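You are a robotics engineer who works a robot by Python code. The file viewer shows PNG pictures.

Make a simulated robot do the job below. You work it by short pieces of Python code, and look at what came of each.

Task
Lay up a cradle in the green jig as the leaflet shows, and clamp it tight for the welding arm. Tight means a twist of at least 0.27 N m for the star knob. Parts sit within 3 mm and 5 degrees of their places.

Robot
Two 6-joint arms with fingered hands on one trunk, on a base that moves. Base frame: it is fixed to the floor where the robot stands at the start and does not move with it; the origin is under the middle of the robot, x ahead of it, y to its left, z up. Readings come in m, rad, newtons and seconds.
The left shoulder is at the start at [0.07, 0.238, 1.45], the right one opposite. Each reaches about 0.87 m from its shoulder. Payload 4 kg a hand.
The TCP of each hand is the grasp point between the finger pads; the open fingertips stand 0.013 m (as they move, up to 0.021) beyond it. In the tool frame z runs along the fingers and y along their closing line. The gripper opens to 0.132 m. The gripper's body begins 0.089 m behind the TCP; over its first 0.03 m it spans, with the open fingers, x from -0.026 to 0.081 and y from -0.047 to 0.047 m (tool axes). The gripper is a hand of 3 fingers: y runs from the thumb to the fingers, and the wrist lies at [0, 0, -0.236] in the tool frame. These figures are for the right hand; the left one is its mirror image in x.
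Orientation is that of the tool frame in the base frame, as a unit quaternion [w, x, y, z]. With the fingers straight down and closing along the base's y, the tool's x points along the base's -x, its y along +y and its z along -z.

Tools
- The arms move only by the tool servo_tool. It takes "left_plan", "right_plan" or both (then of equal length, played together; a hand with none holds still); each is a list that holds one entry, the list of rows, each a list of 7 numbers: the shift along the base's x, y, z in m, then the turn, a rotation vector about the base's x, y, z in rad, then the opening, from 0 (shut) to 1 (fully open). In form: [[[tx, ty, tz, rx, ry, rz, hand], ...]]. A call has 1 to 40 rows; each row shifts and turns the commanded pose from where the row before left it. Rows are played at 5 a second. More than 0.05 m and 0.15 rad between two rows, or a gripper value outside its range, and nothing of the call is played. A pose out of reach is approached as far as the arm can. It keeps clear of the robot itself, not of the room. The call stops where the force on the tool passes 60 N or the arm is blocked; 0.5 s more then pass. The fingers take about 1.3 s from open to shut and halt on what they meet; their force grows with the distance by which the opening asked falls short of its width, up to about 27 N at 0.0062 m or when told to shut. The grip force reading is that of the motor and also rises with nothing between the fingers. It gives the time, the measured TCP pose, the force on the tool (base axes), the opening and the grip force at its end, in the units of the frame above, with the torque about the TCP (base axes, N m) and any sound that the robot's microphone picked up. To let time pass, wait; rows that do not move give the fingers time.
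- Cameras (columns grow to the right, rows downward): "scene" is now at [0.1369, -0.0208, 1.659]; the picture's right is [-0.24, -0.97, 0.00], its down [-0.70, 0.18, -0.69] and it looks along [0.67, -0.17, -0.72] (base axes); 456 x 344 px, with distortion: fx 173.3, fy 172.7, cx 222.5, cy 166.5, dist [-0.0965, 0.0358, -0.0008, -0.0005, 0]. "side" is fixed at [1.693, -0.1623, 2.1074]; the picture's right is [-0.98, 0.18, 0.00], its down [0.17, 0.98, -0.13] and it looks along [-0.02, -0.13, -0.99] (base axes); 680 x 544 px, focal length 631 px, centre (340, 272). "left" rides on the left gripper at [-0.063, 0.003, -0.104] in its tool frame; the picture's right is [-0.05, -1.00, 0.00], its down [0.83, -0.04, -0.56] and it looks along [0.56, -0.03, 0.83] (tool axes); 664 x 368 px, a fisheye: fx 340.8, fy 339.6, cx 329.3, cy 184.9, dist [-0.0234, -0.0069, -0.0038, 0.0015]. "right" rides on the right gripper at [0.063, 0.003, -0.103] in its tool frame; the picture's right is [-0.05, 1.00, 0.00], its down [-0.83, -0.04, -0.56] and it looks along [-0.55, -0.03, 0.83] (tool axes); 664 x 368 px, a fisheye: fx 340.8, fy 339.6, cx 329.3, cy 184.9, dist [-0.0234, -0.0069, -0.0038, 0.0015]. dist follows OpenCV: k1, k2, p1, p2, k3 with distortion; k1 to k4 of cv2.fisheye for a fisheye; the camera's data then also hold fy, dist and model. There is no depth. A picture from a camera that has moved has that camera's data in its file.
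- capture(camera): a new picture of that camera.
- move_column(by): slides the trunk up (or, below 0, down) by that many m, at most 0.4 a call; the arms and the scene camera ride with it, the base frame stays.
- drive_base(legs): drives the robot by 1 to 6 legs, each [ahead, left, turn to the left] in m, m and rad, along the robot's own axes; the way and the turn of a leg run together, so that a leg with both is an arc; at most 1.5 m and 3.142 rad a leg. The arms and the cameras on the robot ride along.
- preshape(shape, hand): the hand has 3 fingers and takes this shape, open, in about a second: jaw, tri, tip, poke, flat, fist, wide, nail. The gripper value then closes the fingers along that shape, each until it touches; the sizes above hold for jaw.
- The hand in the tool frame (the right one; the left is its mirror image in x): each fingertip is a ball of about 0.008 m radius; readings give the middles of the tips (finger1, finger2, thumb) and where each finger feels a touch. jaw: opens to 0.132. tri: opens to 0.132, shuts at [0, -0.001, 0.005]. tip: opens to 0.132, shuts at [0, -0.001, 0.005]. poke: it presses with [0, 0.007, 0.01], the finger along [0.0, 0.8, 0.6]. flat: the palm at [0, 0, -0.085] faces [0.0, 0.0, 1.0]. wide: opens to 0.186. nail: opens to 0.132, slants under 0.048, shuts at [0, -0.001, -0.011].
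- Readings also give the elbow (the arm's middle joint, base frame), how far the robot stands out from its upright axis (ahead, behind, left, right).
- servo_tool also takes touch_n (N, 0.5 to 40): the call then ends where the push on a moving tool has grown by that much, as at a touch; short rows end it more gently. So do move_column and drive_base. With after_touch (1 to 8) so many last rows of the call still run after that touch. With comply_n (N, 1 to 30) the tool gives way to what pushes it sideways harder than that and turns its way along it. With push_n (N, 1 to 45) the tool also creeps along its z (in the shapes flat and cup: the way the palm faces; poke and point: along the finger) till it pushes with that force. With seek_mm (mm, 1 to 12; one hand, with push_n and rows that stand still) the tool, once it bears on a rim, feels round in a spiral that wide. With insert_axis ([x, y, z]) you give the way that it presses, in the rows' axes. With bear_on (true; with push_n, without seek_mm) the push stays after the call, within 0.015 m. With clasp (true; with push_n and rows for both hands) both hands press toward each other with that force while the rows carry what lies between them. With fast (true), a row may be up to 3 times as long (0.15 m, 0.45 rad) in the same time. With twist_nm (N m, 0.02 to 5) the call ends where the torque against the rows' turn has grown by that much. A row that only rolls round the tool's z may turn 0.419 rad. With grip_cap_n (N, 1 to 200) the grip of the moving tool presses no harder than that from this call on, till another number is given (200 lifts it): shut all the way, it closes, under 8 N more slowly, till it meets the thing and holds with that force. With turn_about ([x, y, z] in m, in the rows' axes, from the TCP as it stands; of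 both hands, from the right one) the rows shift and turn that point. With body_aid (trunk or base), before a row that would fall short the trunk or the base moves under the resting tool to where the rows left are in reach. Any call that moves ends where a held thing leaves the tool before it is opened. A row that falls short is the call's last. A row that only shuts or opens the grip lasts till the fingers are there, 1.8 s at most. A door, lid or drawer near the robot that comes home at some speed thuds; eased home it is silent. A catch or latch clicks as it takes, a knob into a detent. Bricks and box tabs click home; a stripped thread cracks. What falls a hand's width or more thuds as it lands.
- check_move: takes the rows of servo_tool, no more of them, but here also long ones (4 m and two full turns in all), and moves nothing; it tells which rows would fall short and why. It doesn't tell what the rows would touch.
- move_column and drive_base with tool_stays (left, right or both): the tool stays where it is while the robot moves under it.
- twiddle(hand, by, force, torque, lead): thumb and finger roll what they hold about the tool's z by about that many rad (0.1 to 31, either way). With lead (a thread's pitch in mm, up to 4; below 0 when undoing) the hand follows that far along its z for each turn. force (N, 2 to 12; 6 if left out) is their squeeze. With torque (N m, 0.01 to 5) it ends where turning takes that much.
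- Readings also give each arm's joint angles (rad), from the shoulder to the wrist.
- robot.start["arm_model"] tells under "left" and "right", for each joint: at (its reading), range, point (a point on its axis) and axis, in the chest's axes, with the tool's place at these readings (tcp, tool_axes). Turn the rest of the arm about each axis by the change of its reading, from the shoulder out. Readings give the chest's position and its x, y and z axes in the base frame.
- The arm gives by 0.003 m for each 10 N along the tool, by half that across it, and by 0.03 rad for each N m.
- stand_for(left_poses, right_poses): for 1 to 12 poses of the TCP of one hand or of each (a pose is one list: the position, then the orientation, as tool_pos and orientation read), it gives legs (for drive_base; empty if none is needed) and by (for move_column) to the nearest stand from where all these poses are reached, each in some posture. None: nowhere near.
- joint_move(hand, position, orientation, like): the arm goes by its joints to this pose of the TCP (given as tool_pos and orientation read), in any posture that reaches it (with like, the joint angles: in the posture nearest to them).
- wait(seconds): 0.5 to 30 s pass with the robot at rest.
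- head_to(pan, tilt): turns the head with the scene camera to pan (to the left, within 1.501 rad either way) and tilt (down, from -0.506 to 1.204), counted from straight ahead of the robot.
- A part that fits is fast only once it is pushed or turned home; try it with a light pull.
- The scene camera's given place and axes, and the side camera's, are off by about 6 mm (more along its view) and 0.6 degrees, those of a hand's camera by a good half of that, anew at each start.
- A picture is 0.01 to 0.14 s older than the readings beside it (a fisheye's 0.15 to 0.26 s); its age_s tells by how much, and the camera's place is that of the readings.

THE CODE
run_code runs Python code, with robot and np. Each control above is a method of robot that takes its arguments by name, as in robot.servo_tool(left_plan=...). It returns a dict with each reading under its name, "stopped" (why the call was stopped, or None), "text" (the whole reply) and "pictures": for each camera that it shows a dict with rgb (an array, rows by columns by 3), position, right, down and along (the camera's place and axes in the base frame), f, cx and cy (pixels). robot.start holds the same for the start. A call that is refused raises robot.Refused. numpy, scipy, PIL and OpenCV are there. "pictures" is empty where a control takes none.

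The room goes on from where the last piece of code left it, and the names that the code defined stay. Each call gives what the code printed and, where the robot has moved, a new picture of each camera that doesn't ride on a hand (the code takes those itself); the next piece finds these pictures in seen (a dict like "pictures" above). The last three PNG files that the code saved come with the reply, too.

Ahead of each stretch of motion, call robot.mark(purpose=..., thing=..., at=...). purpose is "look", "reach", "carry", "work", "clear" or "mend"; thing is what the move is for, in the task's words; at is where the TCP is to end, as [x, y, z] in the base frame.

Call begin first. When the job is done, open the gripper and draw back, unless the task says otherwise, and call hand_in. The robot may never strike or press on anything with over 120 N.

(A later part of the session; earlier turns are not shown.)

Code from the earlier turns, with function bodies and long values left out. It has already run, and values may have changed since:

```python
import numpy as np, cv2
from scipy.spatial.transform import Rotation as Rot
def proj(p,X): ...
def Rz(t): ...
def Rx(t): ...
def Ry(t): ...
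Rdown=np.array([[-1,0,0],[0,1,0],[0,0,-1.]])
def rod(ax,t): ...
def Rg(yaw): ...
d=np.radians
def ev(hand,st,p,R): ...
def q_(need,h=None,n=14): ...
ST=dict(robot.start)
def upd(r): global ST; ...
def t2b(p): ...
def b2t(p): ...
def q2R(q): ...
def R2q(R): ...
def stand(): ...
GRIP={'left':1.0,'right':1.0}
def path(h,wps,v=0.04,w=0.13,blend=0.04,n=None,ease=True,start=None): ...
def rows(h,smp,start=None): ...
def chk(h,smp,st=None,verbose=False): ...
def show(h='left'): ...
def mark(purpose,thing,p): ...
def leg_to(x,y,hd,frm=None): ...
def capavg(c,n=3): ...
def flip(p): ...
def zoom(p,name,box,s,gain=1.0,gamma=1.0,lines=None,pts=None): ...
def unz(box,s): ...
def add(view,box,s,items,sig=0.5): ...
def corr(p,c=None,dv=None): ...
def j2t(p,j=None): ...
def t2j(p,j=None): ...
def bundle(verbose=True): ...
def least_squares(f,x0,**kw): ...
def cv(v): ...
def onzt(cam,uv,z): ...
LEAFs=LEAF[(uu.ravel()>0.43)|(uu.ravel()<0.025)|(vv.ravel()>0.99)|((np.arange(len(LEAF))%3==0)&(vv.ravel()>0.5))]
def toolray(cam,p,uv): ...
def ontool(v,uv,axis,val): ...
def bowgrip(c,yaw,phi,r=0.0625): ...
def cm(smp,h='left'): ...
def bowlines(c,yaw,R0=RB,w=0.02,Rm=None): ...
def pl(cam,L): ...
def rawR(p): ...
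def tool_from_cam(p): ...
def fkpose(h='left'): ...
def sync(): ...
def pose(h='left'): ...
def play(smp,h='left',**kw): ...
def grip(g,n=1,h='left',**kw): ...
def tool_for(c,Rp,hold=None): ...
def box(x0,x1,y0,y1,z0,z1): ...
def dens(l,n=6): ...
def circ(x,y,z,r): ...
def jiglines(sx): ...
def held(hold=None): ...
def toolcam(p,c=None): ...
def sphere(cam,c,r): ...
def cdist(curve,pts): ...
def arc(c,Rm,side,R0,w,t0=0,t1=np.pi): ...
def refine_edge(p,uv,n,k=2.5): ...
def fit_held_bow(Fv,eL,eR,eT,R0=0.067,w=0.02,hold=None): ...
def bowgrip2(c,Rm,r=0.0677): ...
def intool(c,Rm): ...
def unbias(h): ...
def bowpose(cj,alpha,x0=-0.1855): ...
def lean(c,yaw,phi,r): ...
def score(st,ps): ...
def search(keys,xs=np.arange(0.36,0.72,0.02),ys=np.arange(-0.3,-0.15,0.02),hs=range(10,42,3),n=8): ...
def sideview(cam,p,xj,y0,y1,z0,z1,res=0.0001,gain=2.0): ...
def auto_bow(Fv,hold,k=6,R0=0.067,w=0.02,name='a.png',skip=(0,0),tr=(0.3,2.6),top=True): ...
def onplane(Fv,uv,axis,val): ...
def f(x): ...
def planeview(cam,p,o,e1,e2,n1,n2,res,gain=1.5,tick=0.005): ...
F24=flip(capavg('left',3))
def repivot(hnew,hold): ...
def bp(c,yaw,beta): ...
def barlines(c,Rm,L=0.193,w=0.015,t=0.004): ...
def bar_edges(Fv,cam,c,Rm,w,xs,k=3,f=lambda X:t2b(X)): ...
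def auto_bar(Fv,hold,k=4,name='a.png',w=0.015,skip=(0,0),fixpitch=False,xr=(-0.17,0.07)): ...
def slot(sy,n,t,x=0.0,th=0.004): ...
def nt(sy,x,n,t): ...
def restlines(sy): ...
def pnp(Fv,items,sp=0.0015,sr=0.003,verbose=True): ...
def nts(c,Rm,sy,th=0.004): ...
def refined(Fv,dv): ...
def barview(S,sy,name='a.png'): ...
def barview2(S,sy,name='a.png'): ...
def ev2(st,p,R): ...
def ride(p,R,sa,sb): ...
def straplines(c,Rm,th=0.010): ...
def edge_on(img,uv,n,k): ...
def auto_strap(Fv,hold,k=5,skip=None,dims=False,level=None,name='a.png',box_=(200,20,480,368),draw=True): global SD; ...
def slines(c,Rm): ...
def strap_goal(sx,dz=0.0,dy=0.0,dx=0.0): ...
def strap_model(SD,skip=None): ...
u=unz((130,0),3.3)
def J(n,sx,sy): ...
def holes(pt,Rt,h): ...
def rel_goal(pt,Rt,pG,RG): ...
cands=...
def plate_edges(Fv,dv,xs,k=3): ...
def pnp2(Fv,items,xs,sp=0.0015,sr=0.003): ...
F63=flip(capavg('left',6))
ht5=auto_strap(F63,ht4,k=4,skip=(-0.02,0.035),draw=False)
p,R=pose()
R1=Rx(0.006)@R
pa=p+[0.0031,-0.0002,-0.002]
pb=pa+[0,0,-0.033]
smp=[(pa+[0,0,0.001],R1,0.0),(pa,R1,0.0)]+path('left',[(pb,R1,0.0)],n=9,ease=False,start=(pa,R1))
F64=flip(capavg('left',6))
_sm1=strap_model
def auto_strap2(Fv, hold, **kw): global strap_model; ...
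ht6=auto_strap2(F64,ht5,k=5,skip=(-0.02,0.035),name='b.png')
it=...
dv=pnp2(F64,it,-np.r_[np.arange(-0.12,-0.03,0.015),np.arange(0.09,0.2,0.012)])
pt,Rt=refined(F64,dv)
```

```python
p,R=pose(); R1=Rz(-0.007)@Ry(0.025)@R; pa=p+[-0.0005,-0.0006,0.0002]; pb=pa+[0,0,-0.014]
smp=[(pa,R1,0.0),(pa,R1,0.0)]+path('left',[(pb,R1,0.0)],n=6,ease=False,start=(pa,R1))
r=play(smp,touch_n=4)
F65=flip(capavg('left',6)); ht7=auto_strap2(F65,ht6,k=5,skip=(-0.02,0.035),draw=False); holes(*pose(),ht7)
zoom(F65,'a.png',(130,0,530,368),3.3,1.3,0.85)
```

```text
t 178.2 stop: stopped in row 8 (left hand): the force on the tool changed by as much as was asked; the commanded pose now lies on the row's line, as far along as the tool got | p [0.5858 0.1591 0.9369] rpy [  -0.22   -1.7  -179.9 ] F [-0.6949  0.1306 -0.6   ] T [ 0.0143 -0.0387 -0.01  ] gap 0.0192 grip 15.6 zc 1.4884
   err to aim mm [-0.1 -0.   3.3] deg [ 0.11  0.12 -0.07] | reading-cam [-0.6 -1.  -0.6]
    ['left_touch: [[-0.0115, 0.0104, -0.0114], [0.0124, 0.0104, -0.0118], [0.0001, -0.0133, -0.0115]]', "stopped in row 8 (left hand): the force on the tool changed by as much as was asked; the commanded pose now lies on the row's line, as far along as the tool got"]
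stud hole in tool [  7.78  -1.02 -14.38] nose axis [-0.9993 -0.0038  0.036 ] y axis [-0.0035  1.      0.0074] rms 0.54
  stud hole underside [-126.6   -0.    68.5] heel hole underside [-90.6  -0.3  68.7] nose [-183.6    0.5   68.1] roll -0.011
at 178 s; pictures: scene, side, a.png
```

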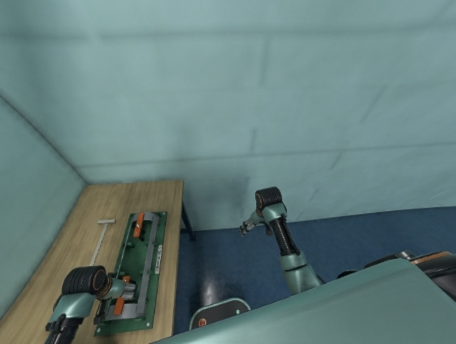

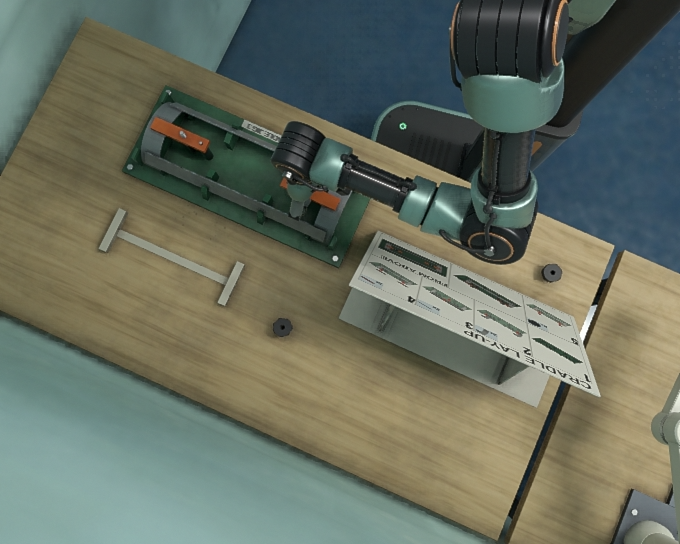

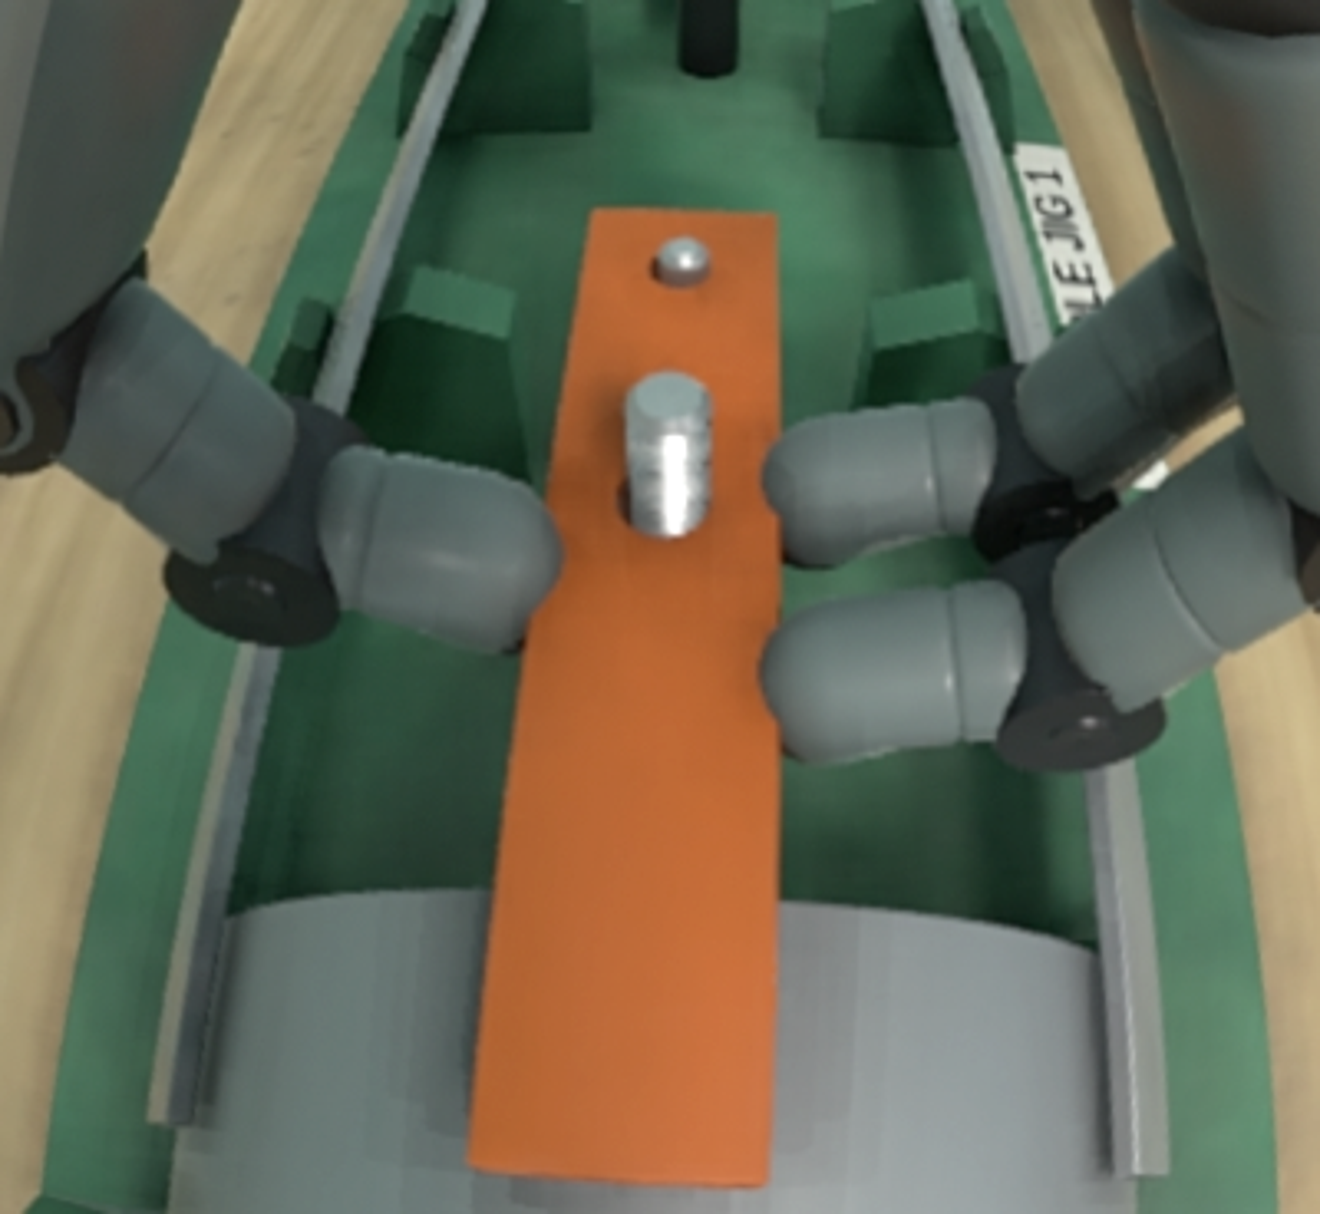

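```python
p,R=pose(); pu=p+[0,0,0.055]
mark('clear','second orange strap',pu)
smp=[(p,R,0.2),(p+[0,0,0.001],R,0.28),(p+[0,0,0.016],R,0.3),(p+[0,0,0.038],R,0.4),(pu,R,0.55)]
r=play(smp)
F66=flip(capavg('left',5)); zoom(F66,'a.png',(130,0,530,368),3.3,1.3,0.85)
K2=np.array([0.5305,0.4101,0.8847])
mark('reach','star knob',K2-[0,0,0.002])
r=upd(robot.preshape(shape='tip',hand='left')); GRIP['left']=1.0; sync(); show(); print(ST['left_fingertips'])
zoom(F24,'b.png',(170,30,290,120),10,1.6,0.8)
```

```text
t 180.3 stop: None | p [0.5849 0.1597 0.9926] rpy [  -0.25   -1.78 -179.89] F [ 0.0261  0.139  -0.1   ] T [0.0248 0.0169 0.01  ] gap 0.0908 grip 0.0 zc 1.4884
   err to aim mm [-0.9  0.6  0.7] deg [0.04 0.08 0.01] | reading-cam [ 1.3 -1.5  0.6]
t 181.4 stop: None | p [0.5851 0.1595 0.9928] rpy [  -0.24   -1.78 -179.9 ] F [-0.4995  0.0219  0.5   ] T [-0.0056  0.0083  0.01  ] gap 0.1308 grip 0.1 zc 1.4884
[[-0.0121, 0.0725, 0.006], [0.012, 0.0713, 0.0066], [-0.0004, -0.0744, 0.0047]]
at 181 s; pictures: scene, side, a.png, b.png
```

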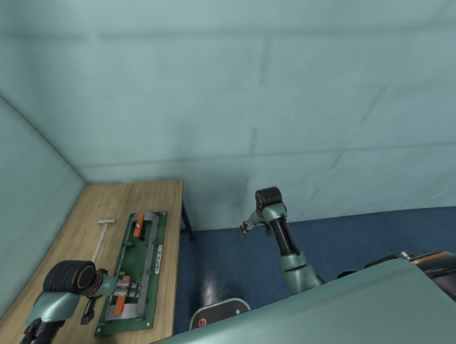

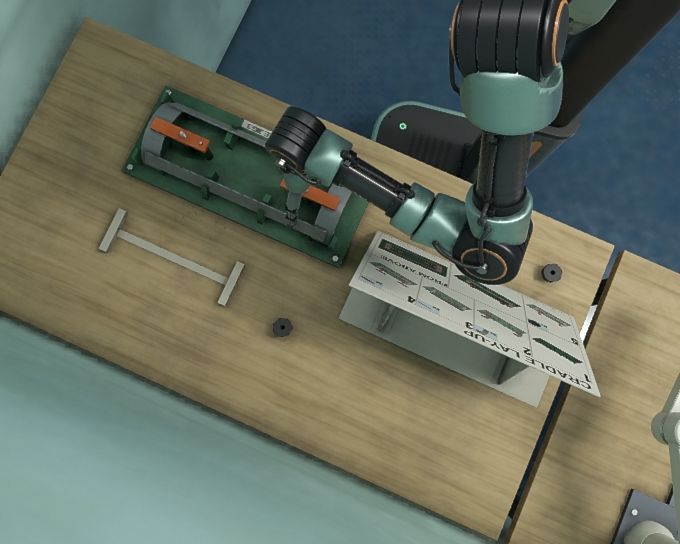

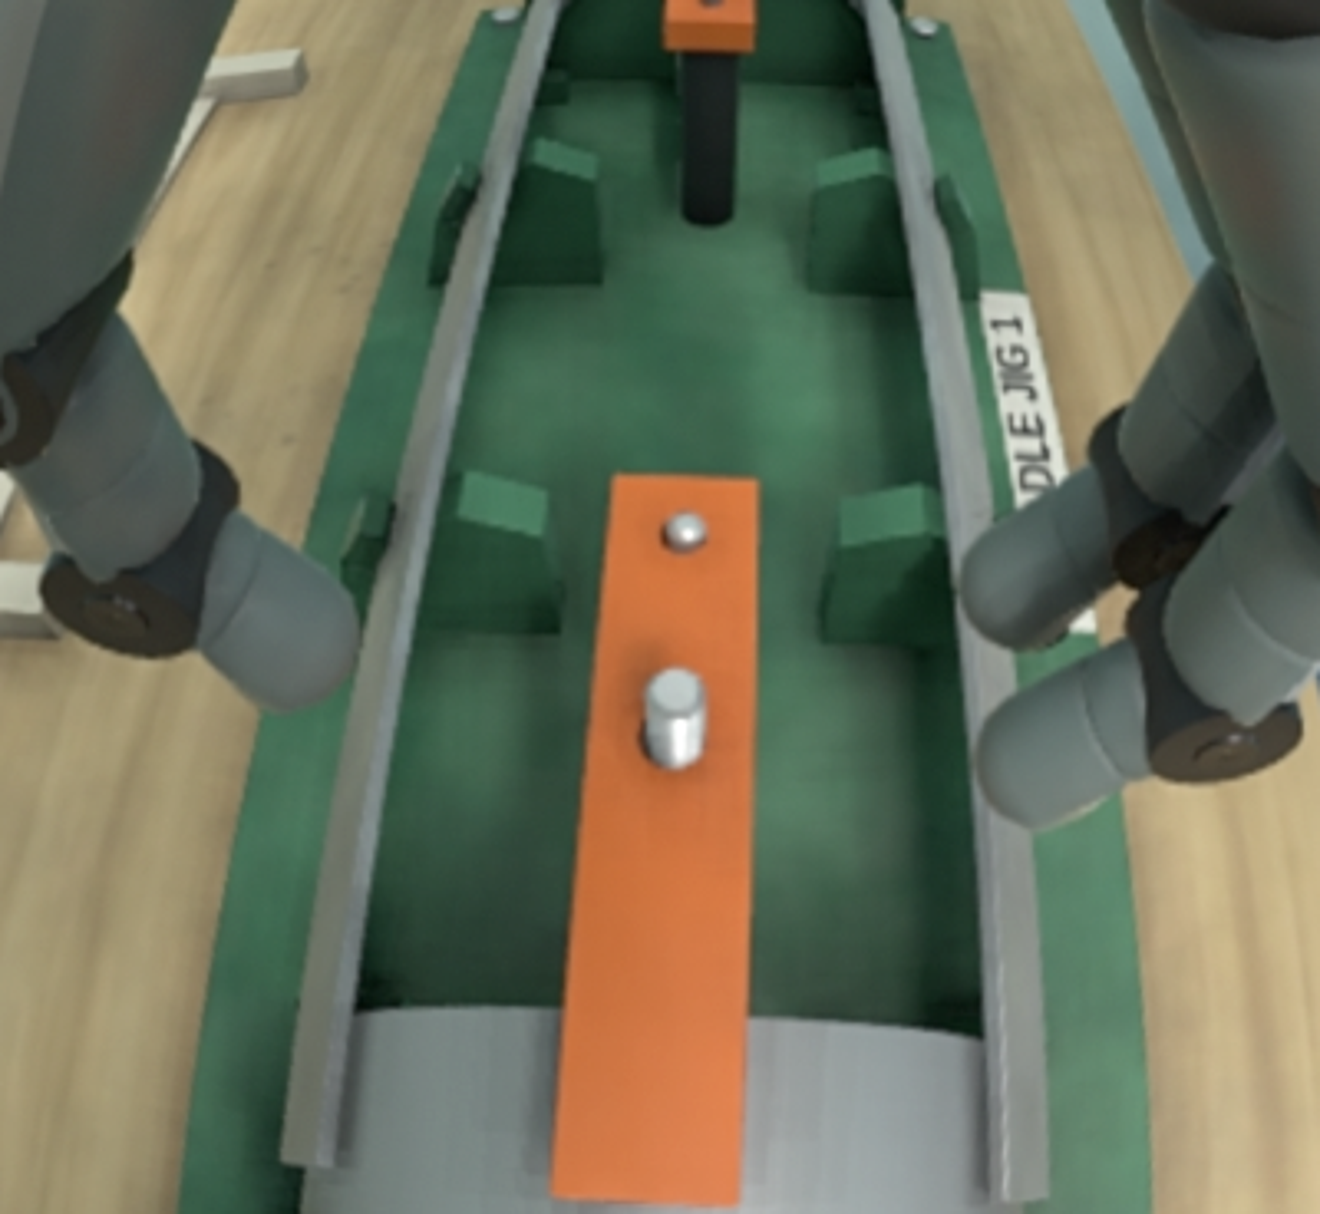

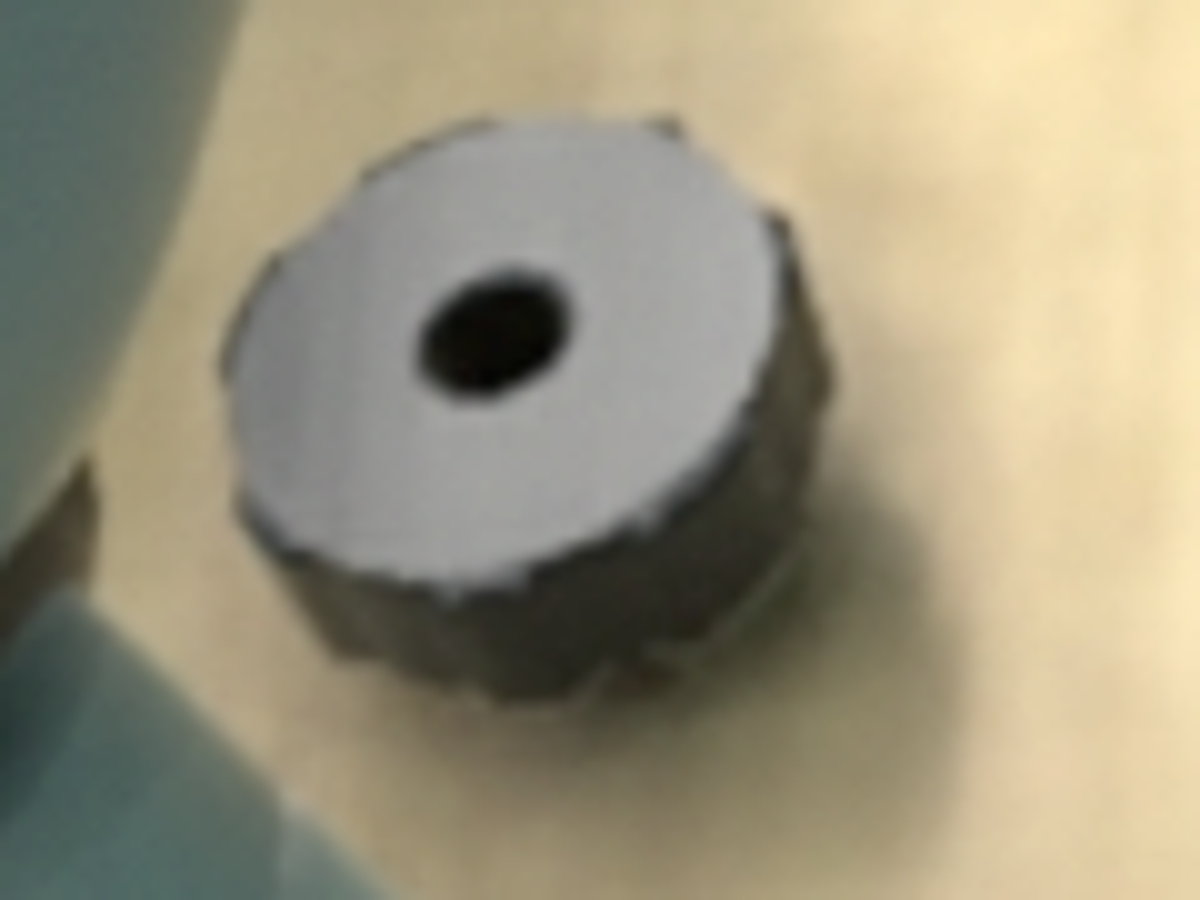

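```python
RK=Rg(d(-90))
smp=path('left',[([0.575,0.27,0.98],Rg(d(-143)),0.65),([0.54,0.39,0.93],Rg(d(-98)),0.44),(K2+[0,0,0.024],RK,0.42)],v=0.034,w=0.14,blend=0.03)
chk('left',smp); cm(smp)
camcl=min(np.linalg.norm(LEAFs-(p_+R_@q),axis=1).min() for p_,R_,g in smp for q in([-0.1,0,-0.11],[-0.1,0,-0.15],[0,-0.08,-0.04],[0,0.08,-0.04])); print('camera clearance',camcl)
assert camcl>0.045
r=play(smp); print(ST['left_fingertips'])
F67=flip(capavg('left',6))
def knoblines(c,Rm=np.eye(3),R_=0.018): return [l@Rm.T+c for l in(circ(0,0,0,R_),circ(0,0,0,0.0045),circ(0,0,-0.014,R_))]
zoom(F67,'a.png',(180,90,480,340),4.4,1.6,0.8,lines=pl(corr(F67),knoblines(K2)))
```

```text
left rows 14 min margin 0.33 min leaflet clearance 0.060 q6 -1.38 -0.35 max dq 0.15
every row is in reach
camera clearance 0.07217700453416157
t 184.7 stop: None | p [0.5291 0.41   0.9069] rpy [  0.2   -0.33 -90.  ] F [0.4953 0.3386 0.1   ] T [-0.0278  0.0052  0.01  ] gap 0.0538 grip 0.0 zc 1.4892
   err to aim mm [-1.4 -0.1 -1.8] deg [-0.33 -0.2   0.  ] | reading-cam [ 1.7  0.6 -0.2]
[[-0.0118, 0.0352, 0.0046], [0.0125, 0.0339, 0.0053], [0.0003, -0.036, 0.0039]]
at 185 s; pictures: scene, side, a.png
```

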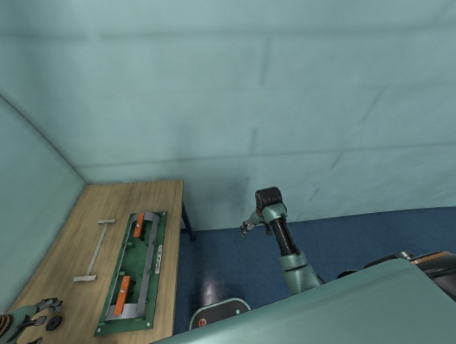

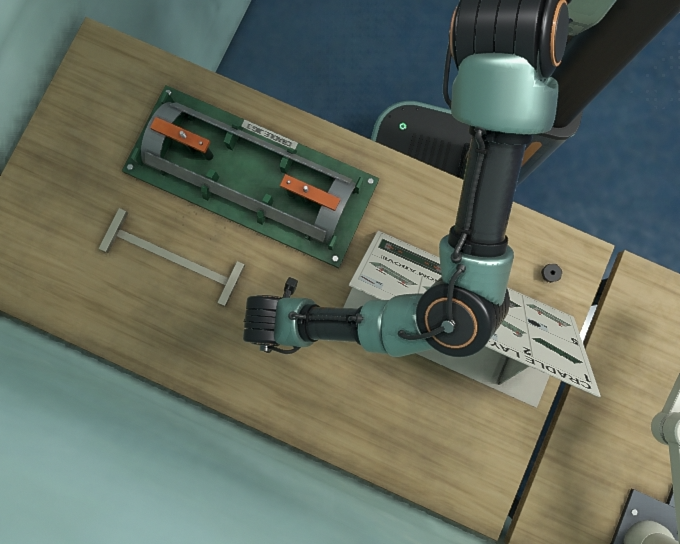

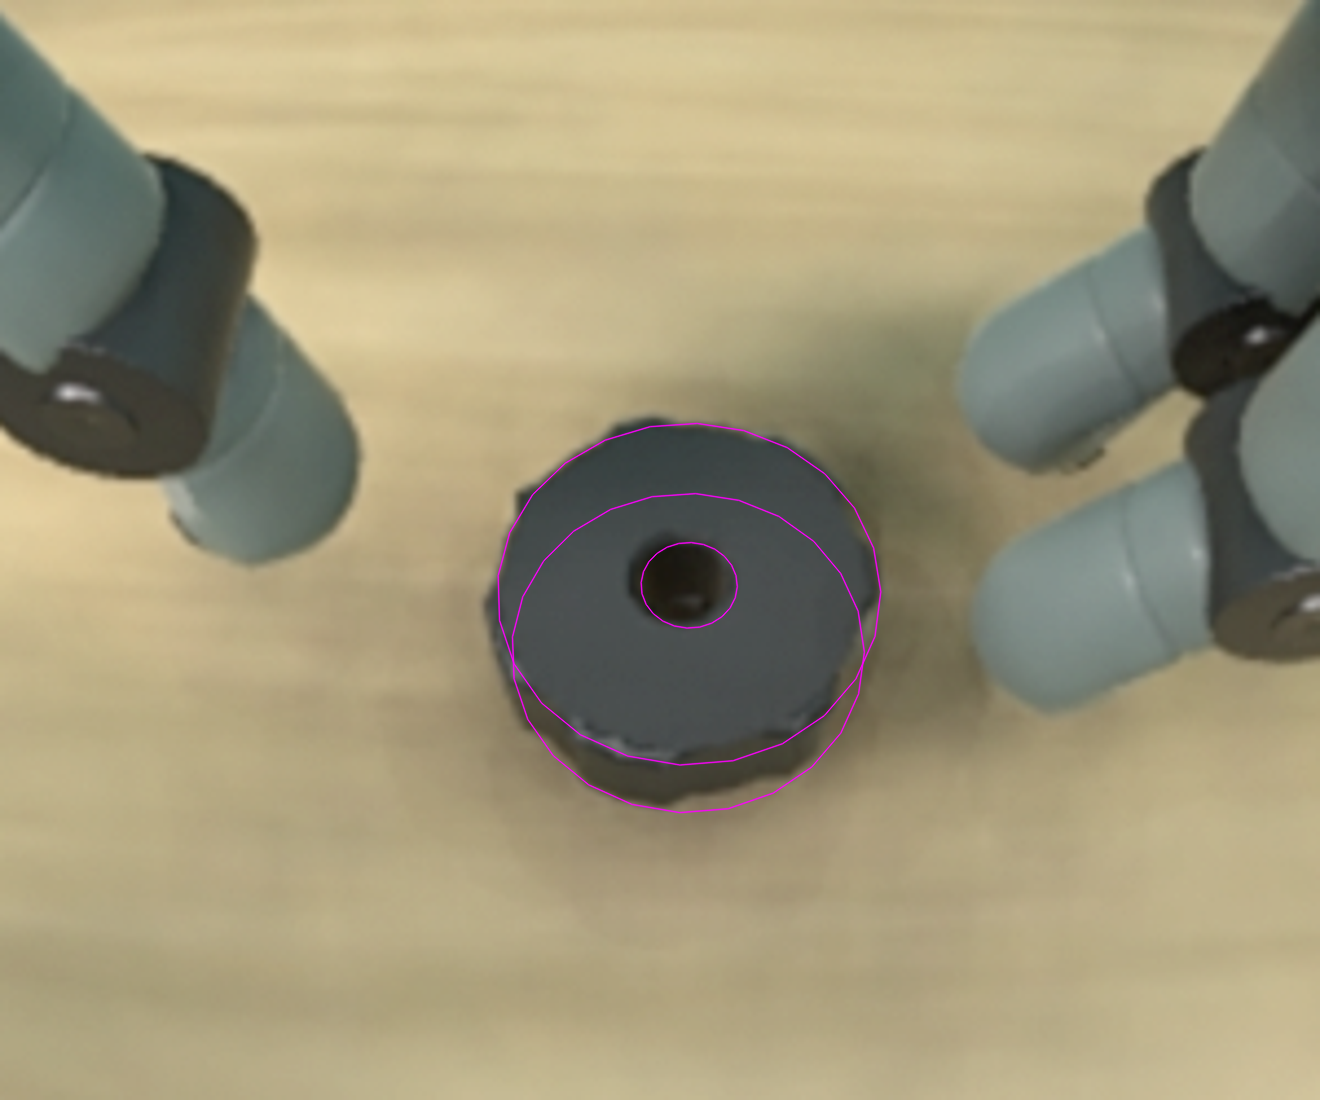

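```python
uk=unz((180,90),4.4); p,R=pose()
kc=onzt(corr(F67),uk(678,579),0.8847)[0]; kt=R.T@(kc-p); print(kc,kt)
R1=Rg(d(-90)); pa=kc+R1@[0,-0.0005,0]+[0,0,-0.0022]
smp=path('left',[(pa,R1,0.36)],v=0.011); print(ev2(stand(),pa,R1)); r=play(smp)
F68=flip(capavg('left',5)); zoom(F68,'a.png',(180,70,480,300),4.4,1.6,0.8,lines=pl(corr(F68),knoblines(kc)))
```

```text
[0.5294 0.4106 0.8847] [0.0008 0.0003 0.0222]
q [-0.38  0.9   0.    1.29  1.02 -1.03 -0.43] el [0.3  0.28 1.29] upper 0.167 fore1 0.083 fore2 0.078 hand 0.136
t 185.9 stop: None | p [0.5294 0.4107 0.8827] rpy [ -0.41   0.29 -90.16] F [0.2215 0.0303 0.9   ] T [0.0052 0.0278 0.01  ] gap 0.0479 grip 0.1 zc 1.4892
   err to aim mm [0.5 0.  0.2] deg [ 0.3   0.41 -0.15] | reading-cam [ 0.2 -1.  -0.6]
at 186 s; pictures: scene, side, a.png
```

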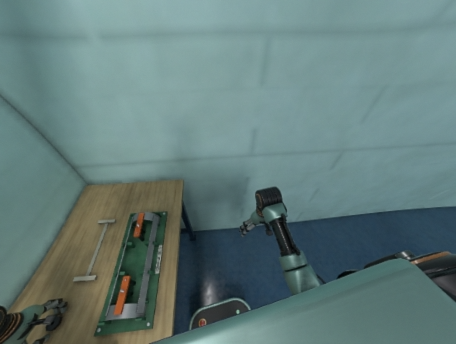

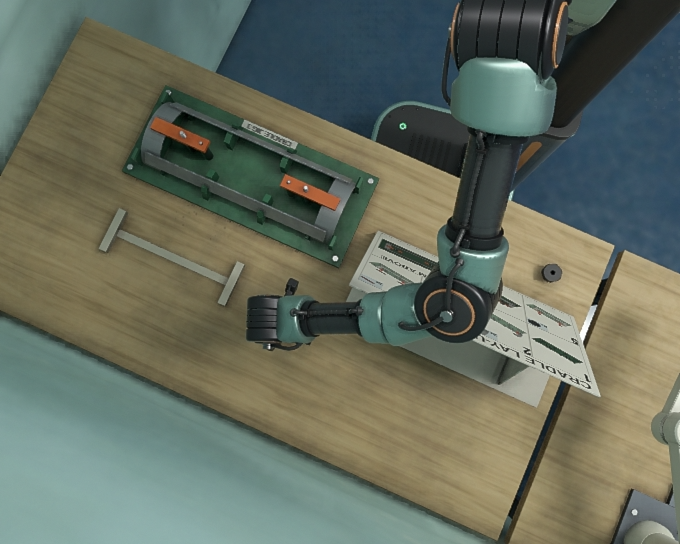

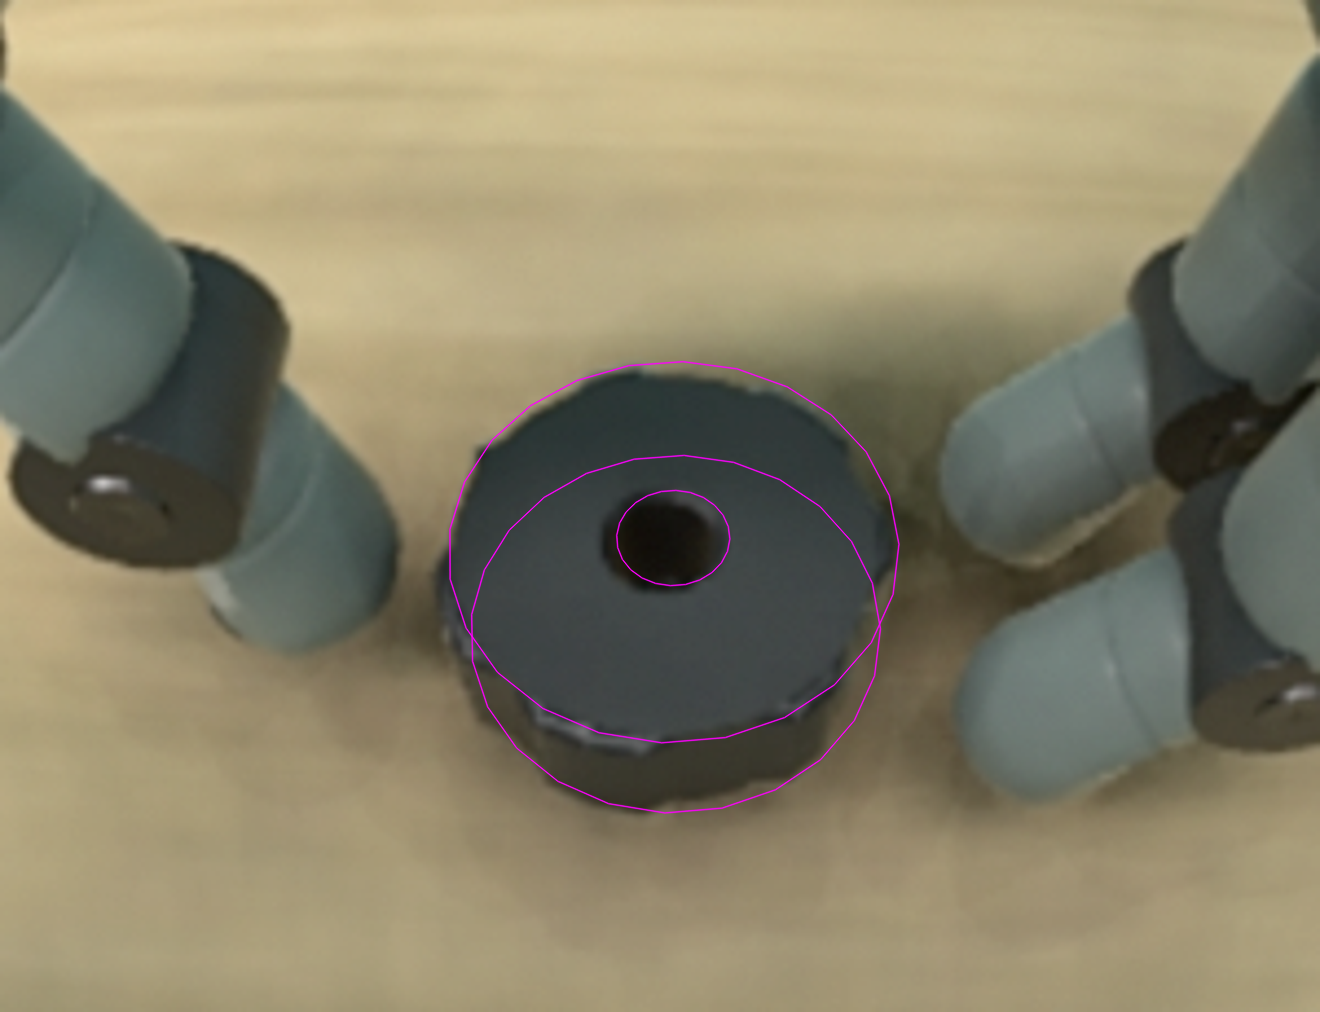

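```python
p,R=pose(); pa=p+R@[0,-0.0012,0]
r=play([(pa,R,0.33),(pa,R,0.26),(pa,R,0.0)],grip_cap_n=14); print(ST['left_fingertips'])
F69=flip(capavg('left',5))
stR=j2t([0.128,0,0.0937]); stL=j2t([-0.128,0,0.0937])
mark('carry','star knob',stR+[0,0,0.019])
p,R=pose(); r=play(path('left',[(p+[0.003,0,0.03],R,0.0)],n=3,ease=False)); print(ST['left_fingertips'])
F70=flip(capavg('left',6))
zoom(F69,'a.png',(220,110,440,280),6,1.9,0.75); zoom(F70,'b.png',(220,110,440,280),6,1.9,0.75)
```

```text
t 187.3 stop: None | p [0.529  0.4105 0.8816] rpy [ -0.35   0.35 -90.21] F [-0.3605 -0.0042 -1.4   ] T [-0.0361 -0.0004  0.01  ] gap 0.0335 grip 14.2 zc 1.4892
   err to aim mm [ 0.7 -0.2 -1.1] deg [ 0.05 -0.07 -0.06] | reading-cam [ 0.  -1.1 -0.6]
    ['left_touch: [[-0.0097, 0.0175, 0.004], [0.0092, 0.0189, 0.0041], [0.001, -0.0169, 0.0029]]']
[[-0.0124, 0.0231, 0.0033], [0.0119, 0.0239, 0.0035], [0.001, -0.0231, 0.0029]]
t 188.4 stop: None | p [0.5313 0.4118 0.9116] rpy [ -0.21   0.43 -90.11] F [-0.0522 -0.278  -0.3   ] T [ 0.0222  0.003  -0.03  ] gap 0.0335 grip 14.1 zc 1.4892
   err to aim mm [-0.6  1.3 -0. ] deg [ 0.08 -0.14  0.11] | reading-cam [ 0.1 -2.2 -0.1]
    ['left_touch: [[-0.0103, 0.0172, 0.0046], [0.0094, 0.0188, 0.0048], [0.0014, -0.0171, 0.0032]]']
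[[-0.0124, 0.0231, 0.0033], [0.0114, 0.0245, 0.0051], [-0.0007, -0.024, 0.0036]]
at 188 s; pictures: scene, side, a.png, b.png
```

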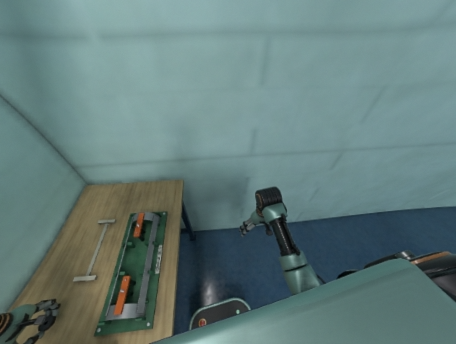

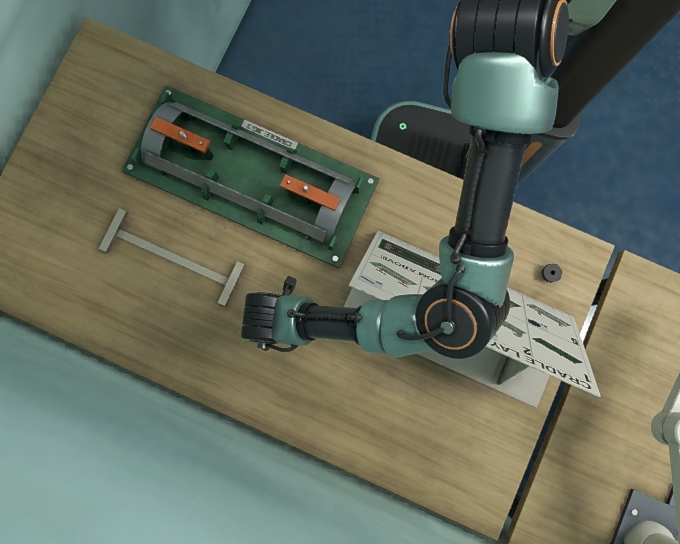

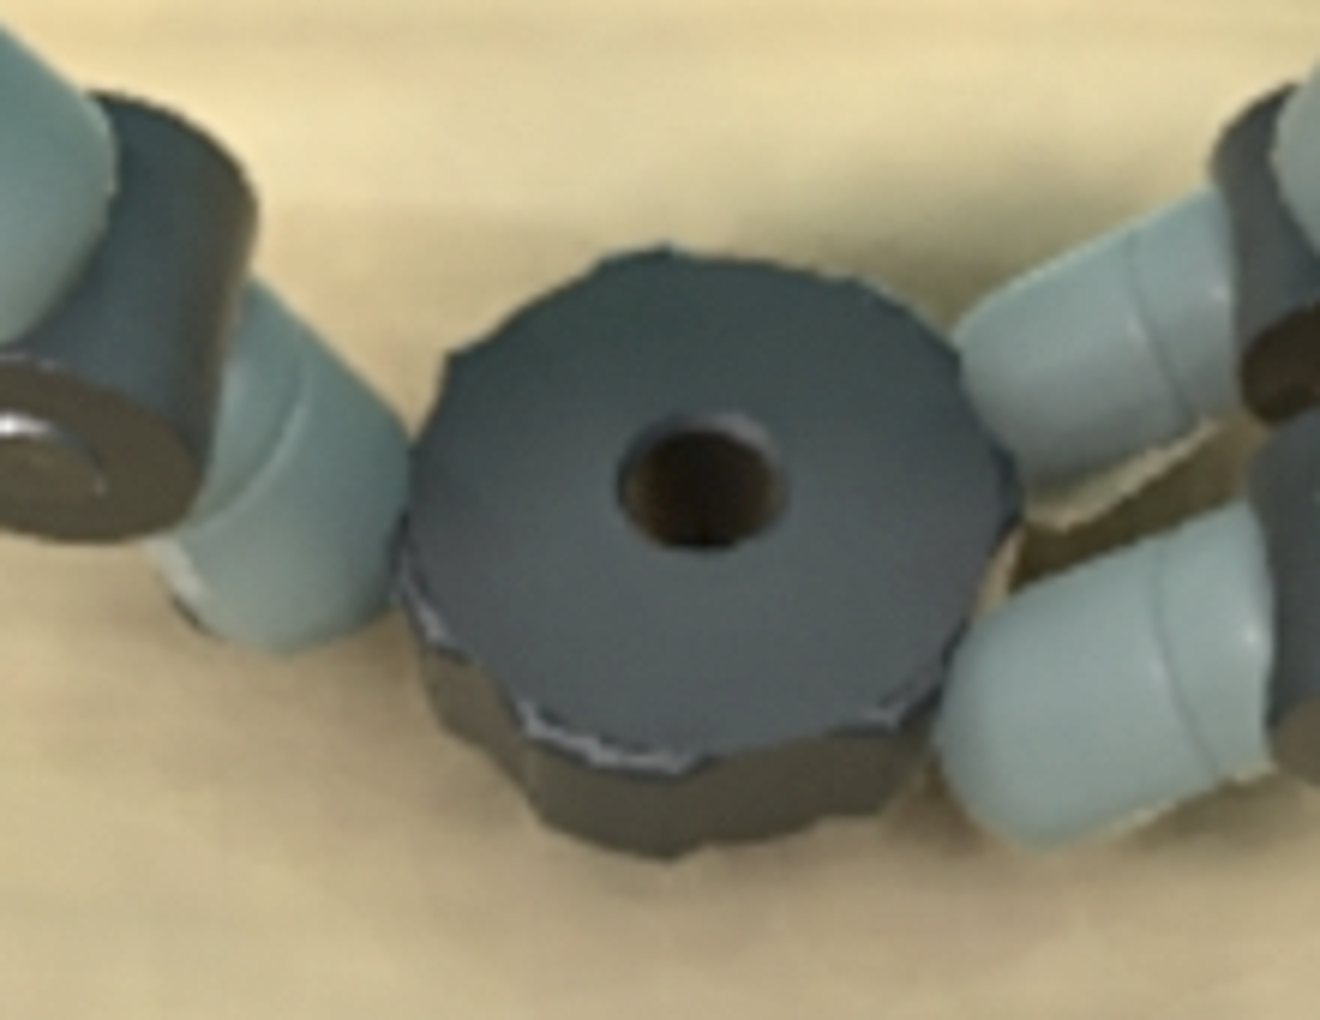

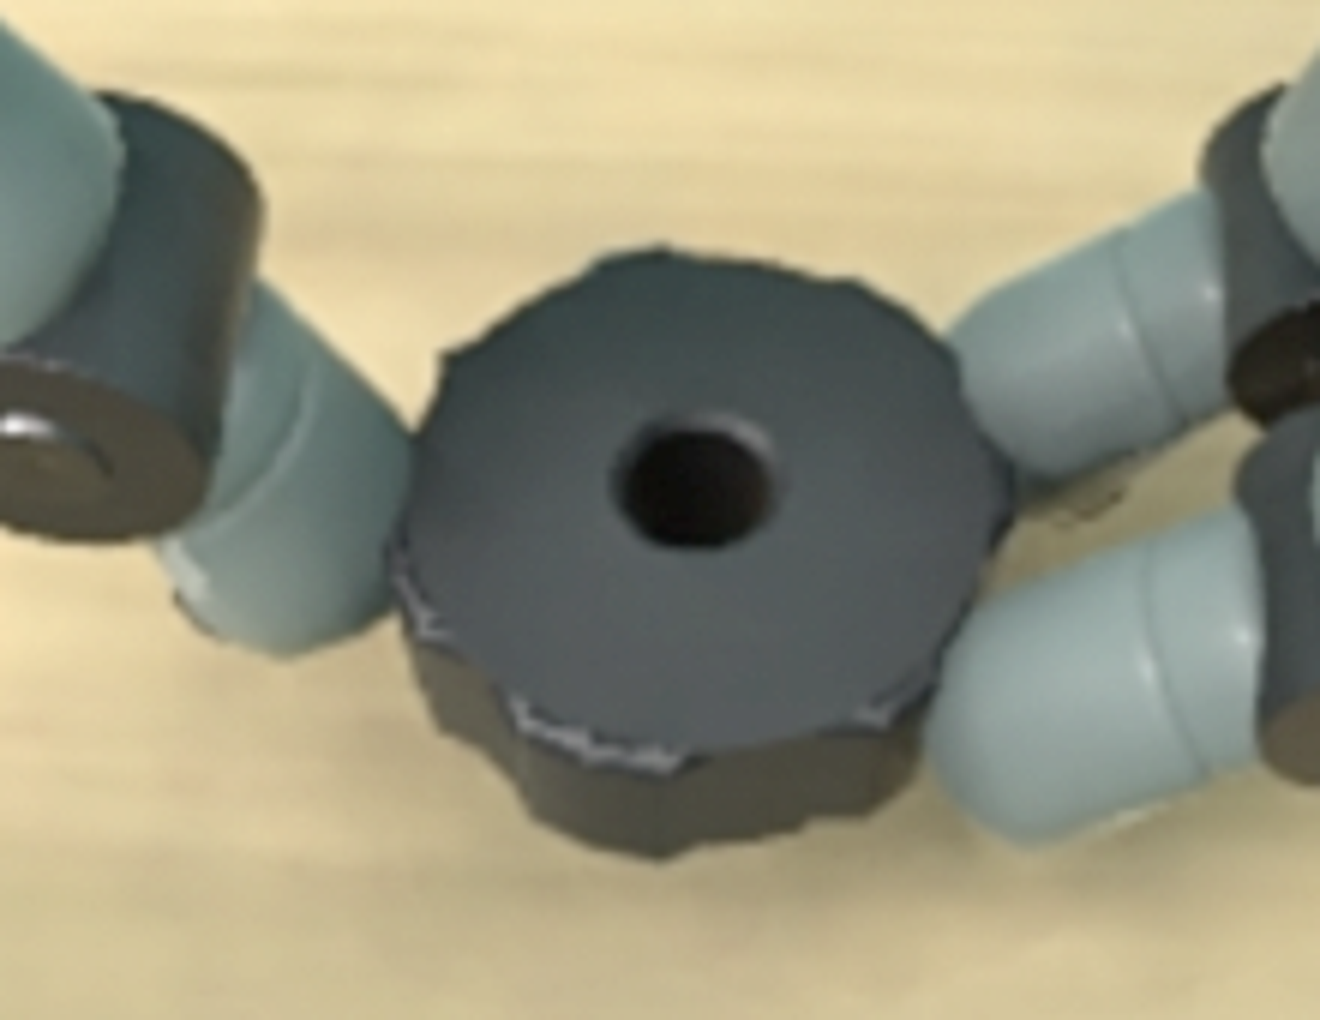

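```python
ub=unz((220,110),6)
for z in(-0.002,-0.003,-0.004): print(z,(onplane(F70,ub(698,480),2,z)*1000).round(2))
print('on table',(onplane(F69,ub(704,481),2,-0.003)*1000).round(2), 'tri', (onplane(F68,uk(661,541)+np.array([0,-20]),2,-0.002)*1000).round(2))
kT=onplane(F70,ub(698,480),2,-0.003); Rgrasp=Rot.from_euler('xyz',[-0.35,0.35,-90.21],degrees=True).as_matrix()@Rdown
kA=Rgrasp.T@np.array([0,0,-1.0]); print(kT,kA)
def knob_tool(hub,yaw):
    R=Rg(yaw); a=R@kA; R=Rot.from_rotvec(np.cross(a,[0,0,-1.0])).as_matrix()@R
    return np.array(hub)-R@(kT+0.024*kA),R
pV,RV=knob_tool(stR+[0,0,0.006],d(84)); print(pV)
smp=path('left',[([0.58,0.385,0.95],Rg(d(-58)),0.0),([0.72,0.275,1.0],Rg(d(10)),0.0),(pV+[-0.018,0.015,0.008],Rg(d(76)),0.0),(pV,RV,0.0)],v=0.036,w=0.14,blend=0.03)
chk('left',smp); cm(smp); r=play(smp); print(ST['left_joint angles'])
F71=flip(capavg('left',6))
def strap_on(sx): 
    c,Rm=strap_goal(sx); return slines(c,Rm)
zoom(F71,'a.png',(100,0,564,368),2.9,1.5,0.85)
zoom(F71,'b.png',(100,0,564,368),2.9,1.5,0.85,pts=proj(corr(F71),t2b(j2t(np.array(cands)))),lines=pl(corr(F71),strap_on(1)+jiglines(1)))
```

```text
-0.002 [ 0.92  1.12 -2.  ]
-0.003 [ 0.29  1.15 -3.  ]
-0.004 [-0.35  1.17 -4.  ]
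on table [ 0.23  1.5  -3.  ] tri [-0.4  -0.95 -2.  ]
[ 0.0003  0.0011 -0.003 ] [-0.0061  0.0061  1.    ]
[0.8498 0.1621 0.9933]
left rows 24 min margin 0.24 min leaflet clearance 0.048 q6 -0.26 2.84 max dq 0.17
every row is in reach
t 193.6 stop: None | p [0.8498 0.1602 0.996 ] rpy [-0.15  0.43 84.22] F [-0.5998 -0.8946 -0.7   ] T [-0.0083 -0.0056 -0.02  ] gap 0.0333 grip 13.8 zc 1.4895
   err to aim mm [-0.  -1.8  2.7] deg [-0.06  0.21  0.22] | reading-cam [ 0.1 -1.7  0.5]
    ['left_touch: [[-0.0097, 0.0174, 0.0029], [0.0082, 0.0181, 0.0051], [0.0011, -0.0168, 0.0032]]']
[0.429, 0.094, 0.0, 1.3, 0.096, -1.728, 2.845]
at 194 s; pictures: scene, side, a.png, b.png
```

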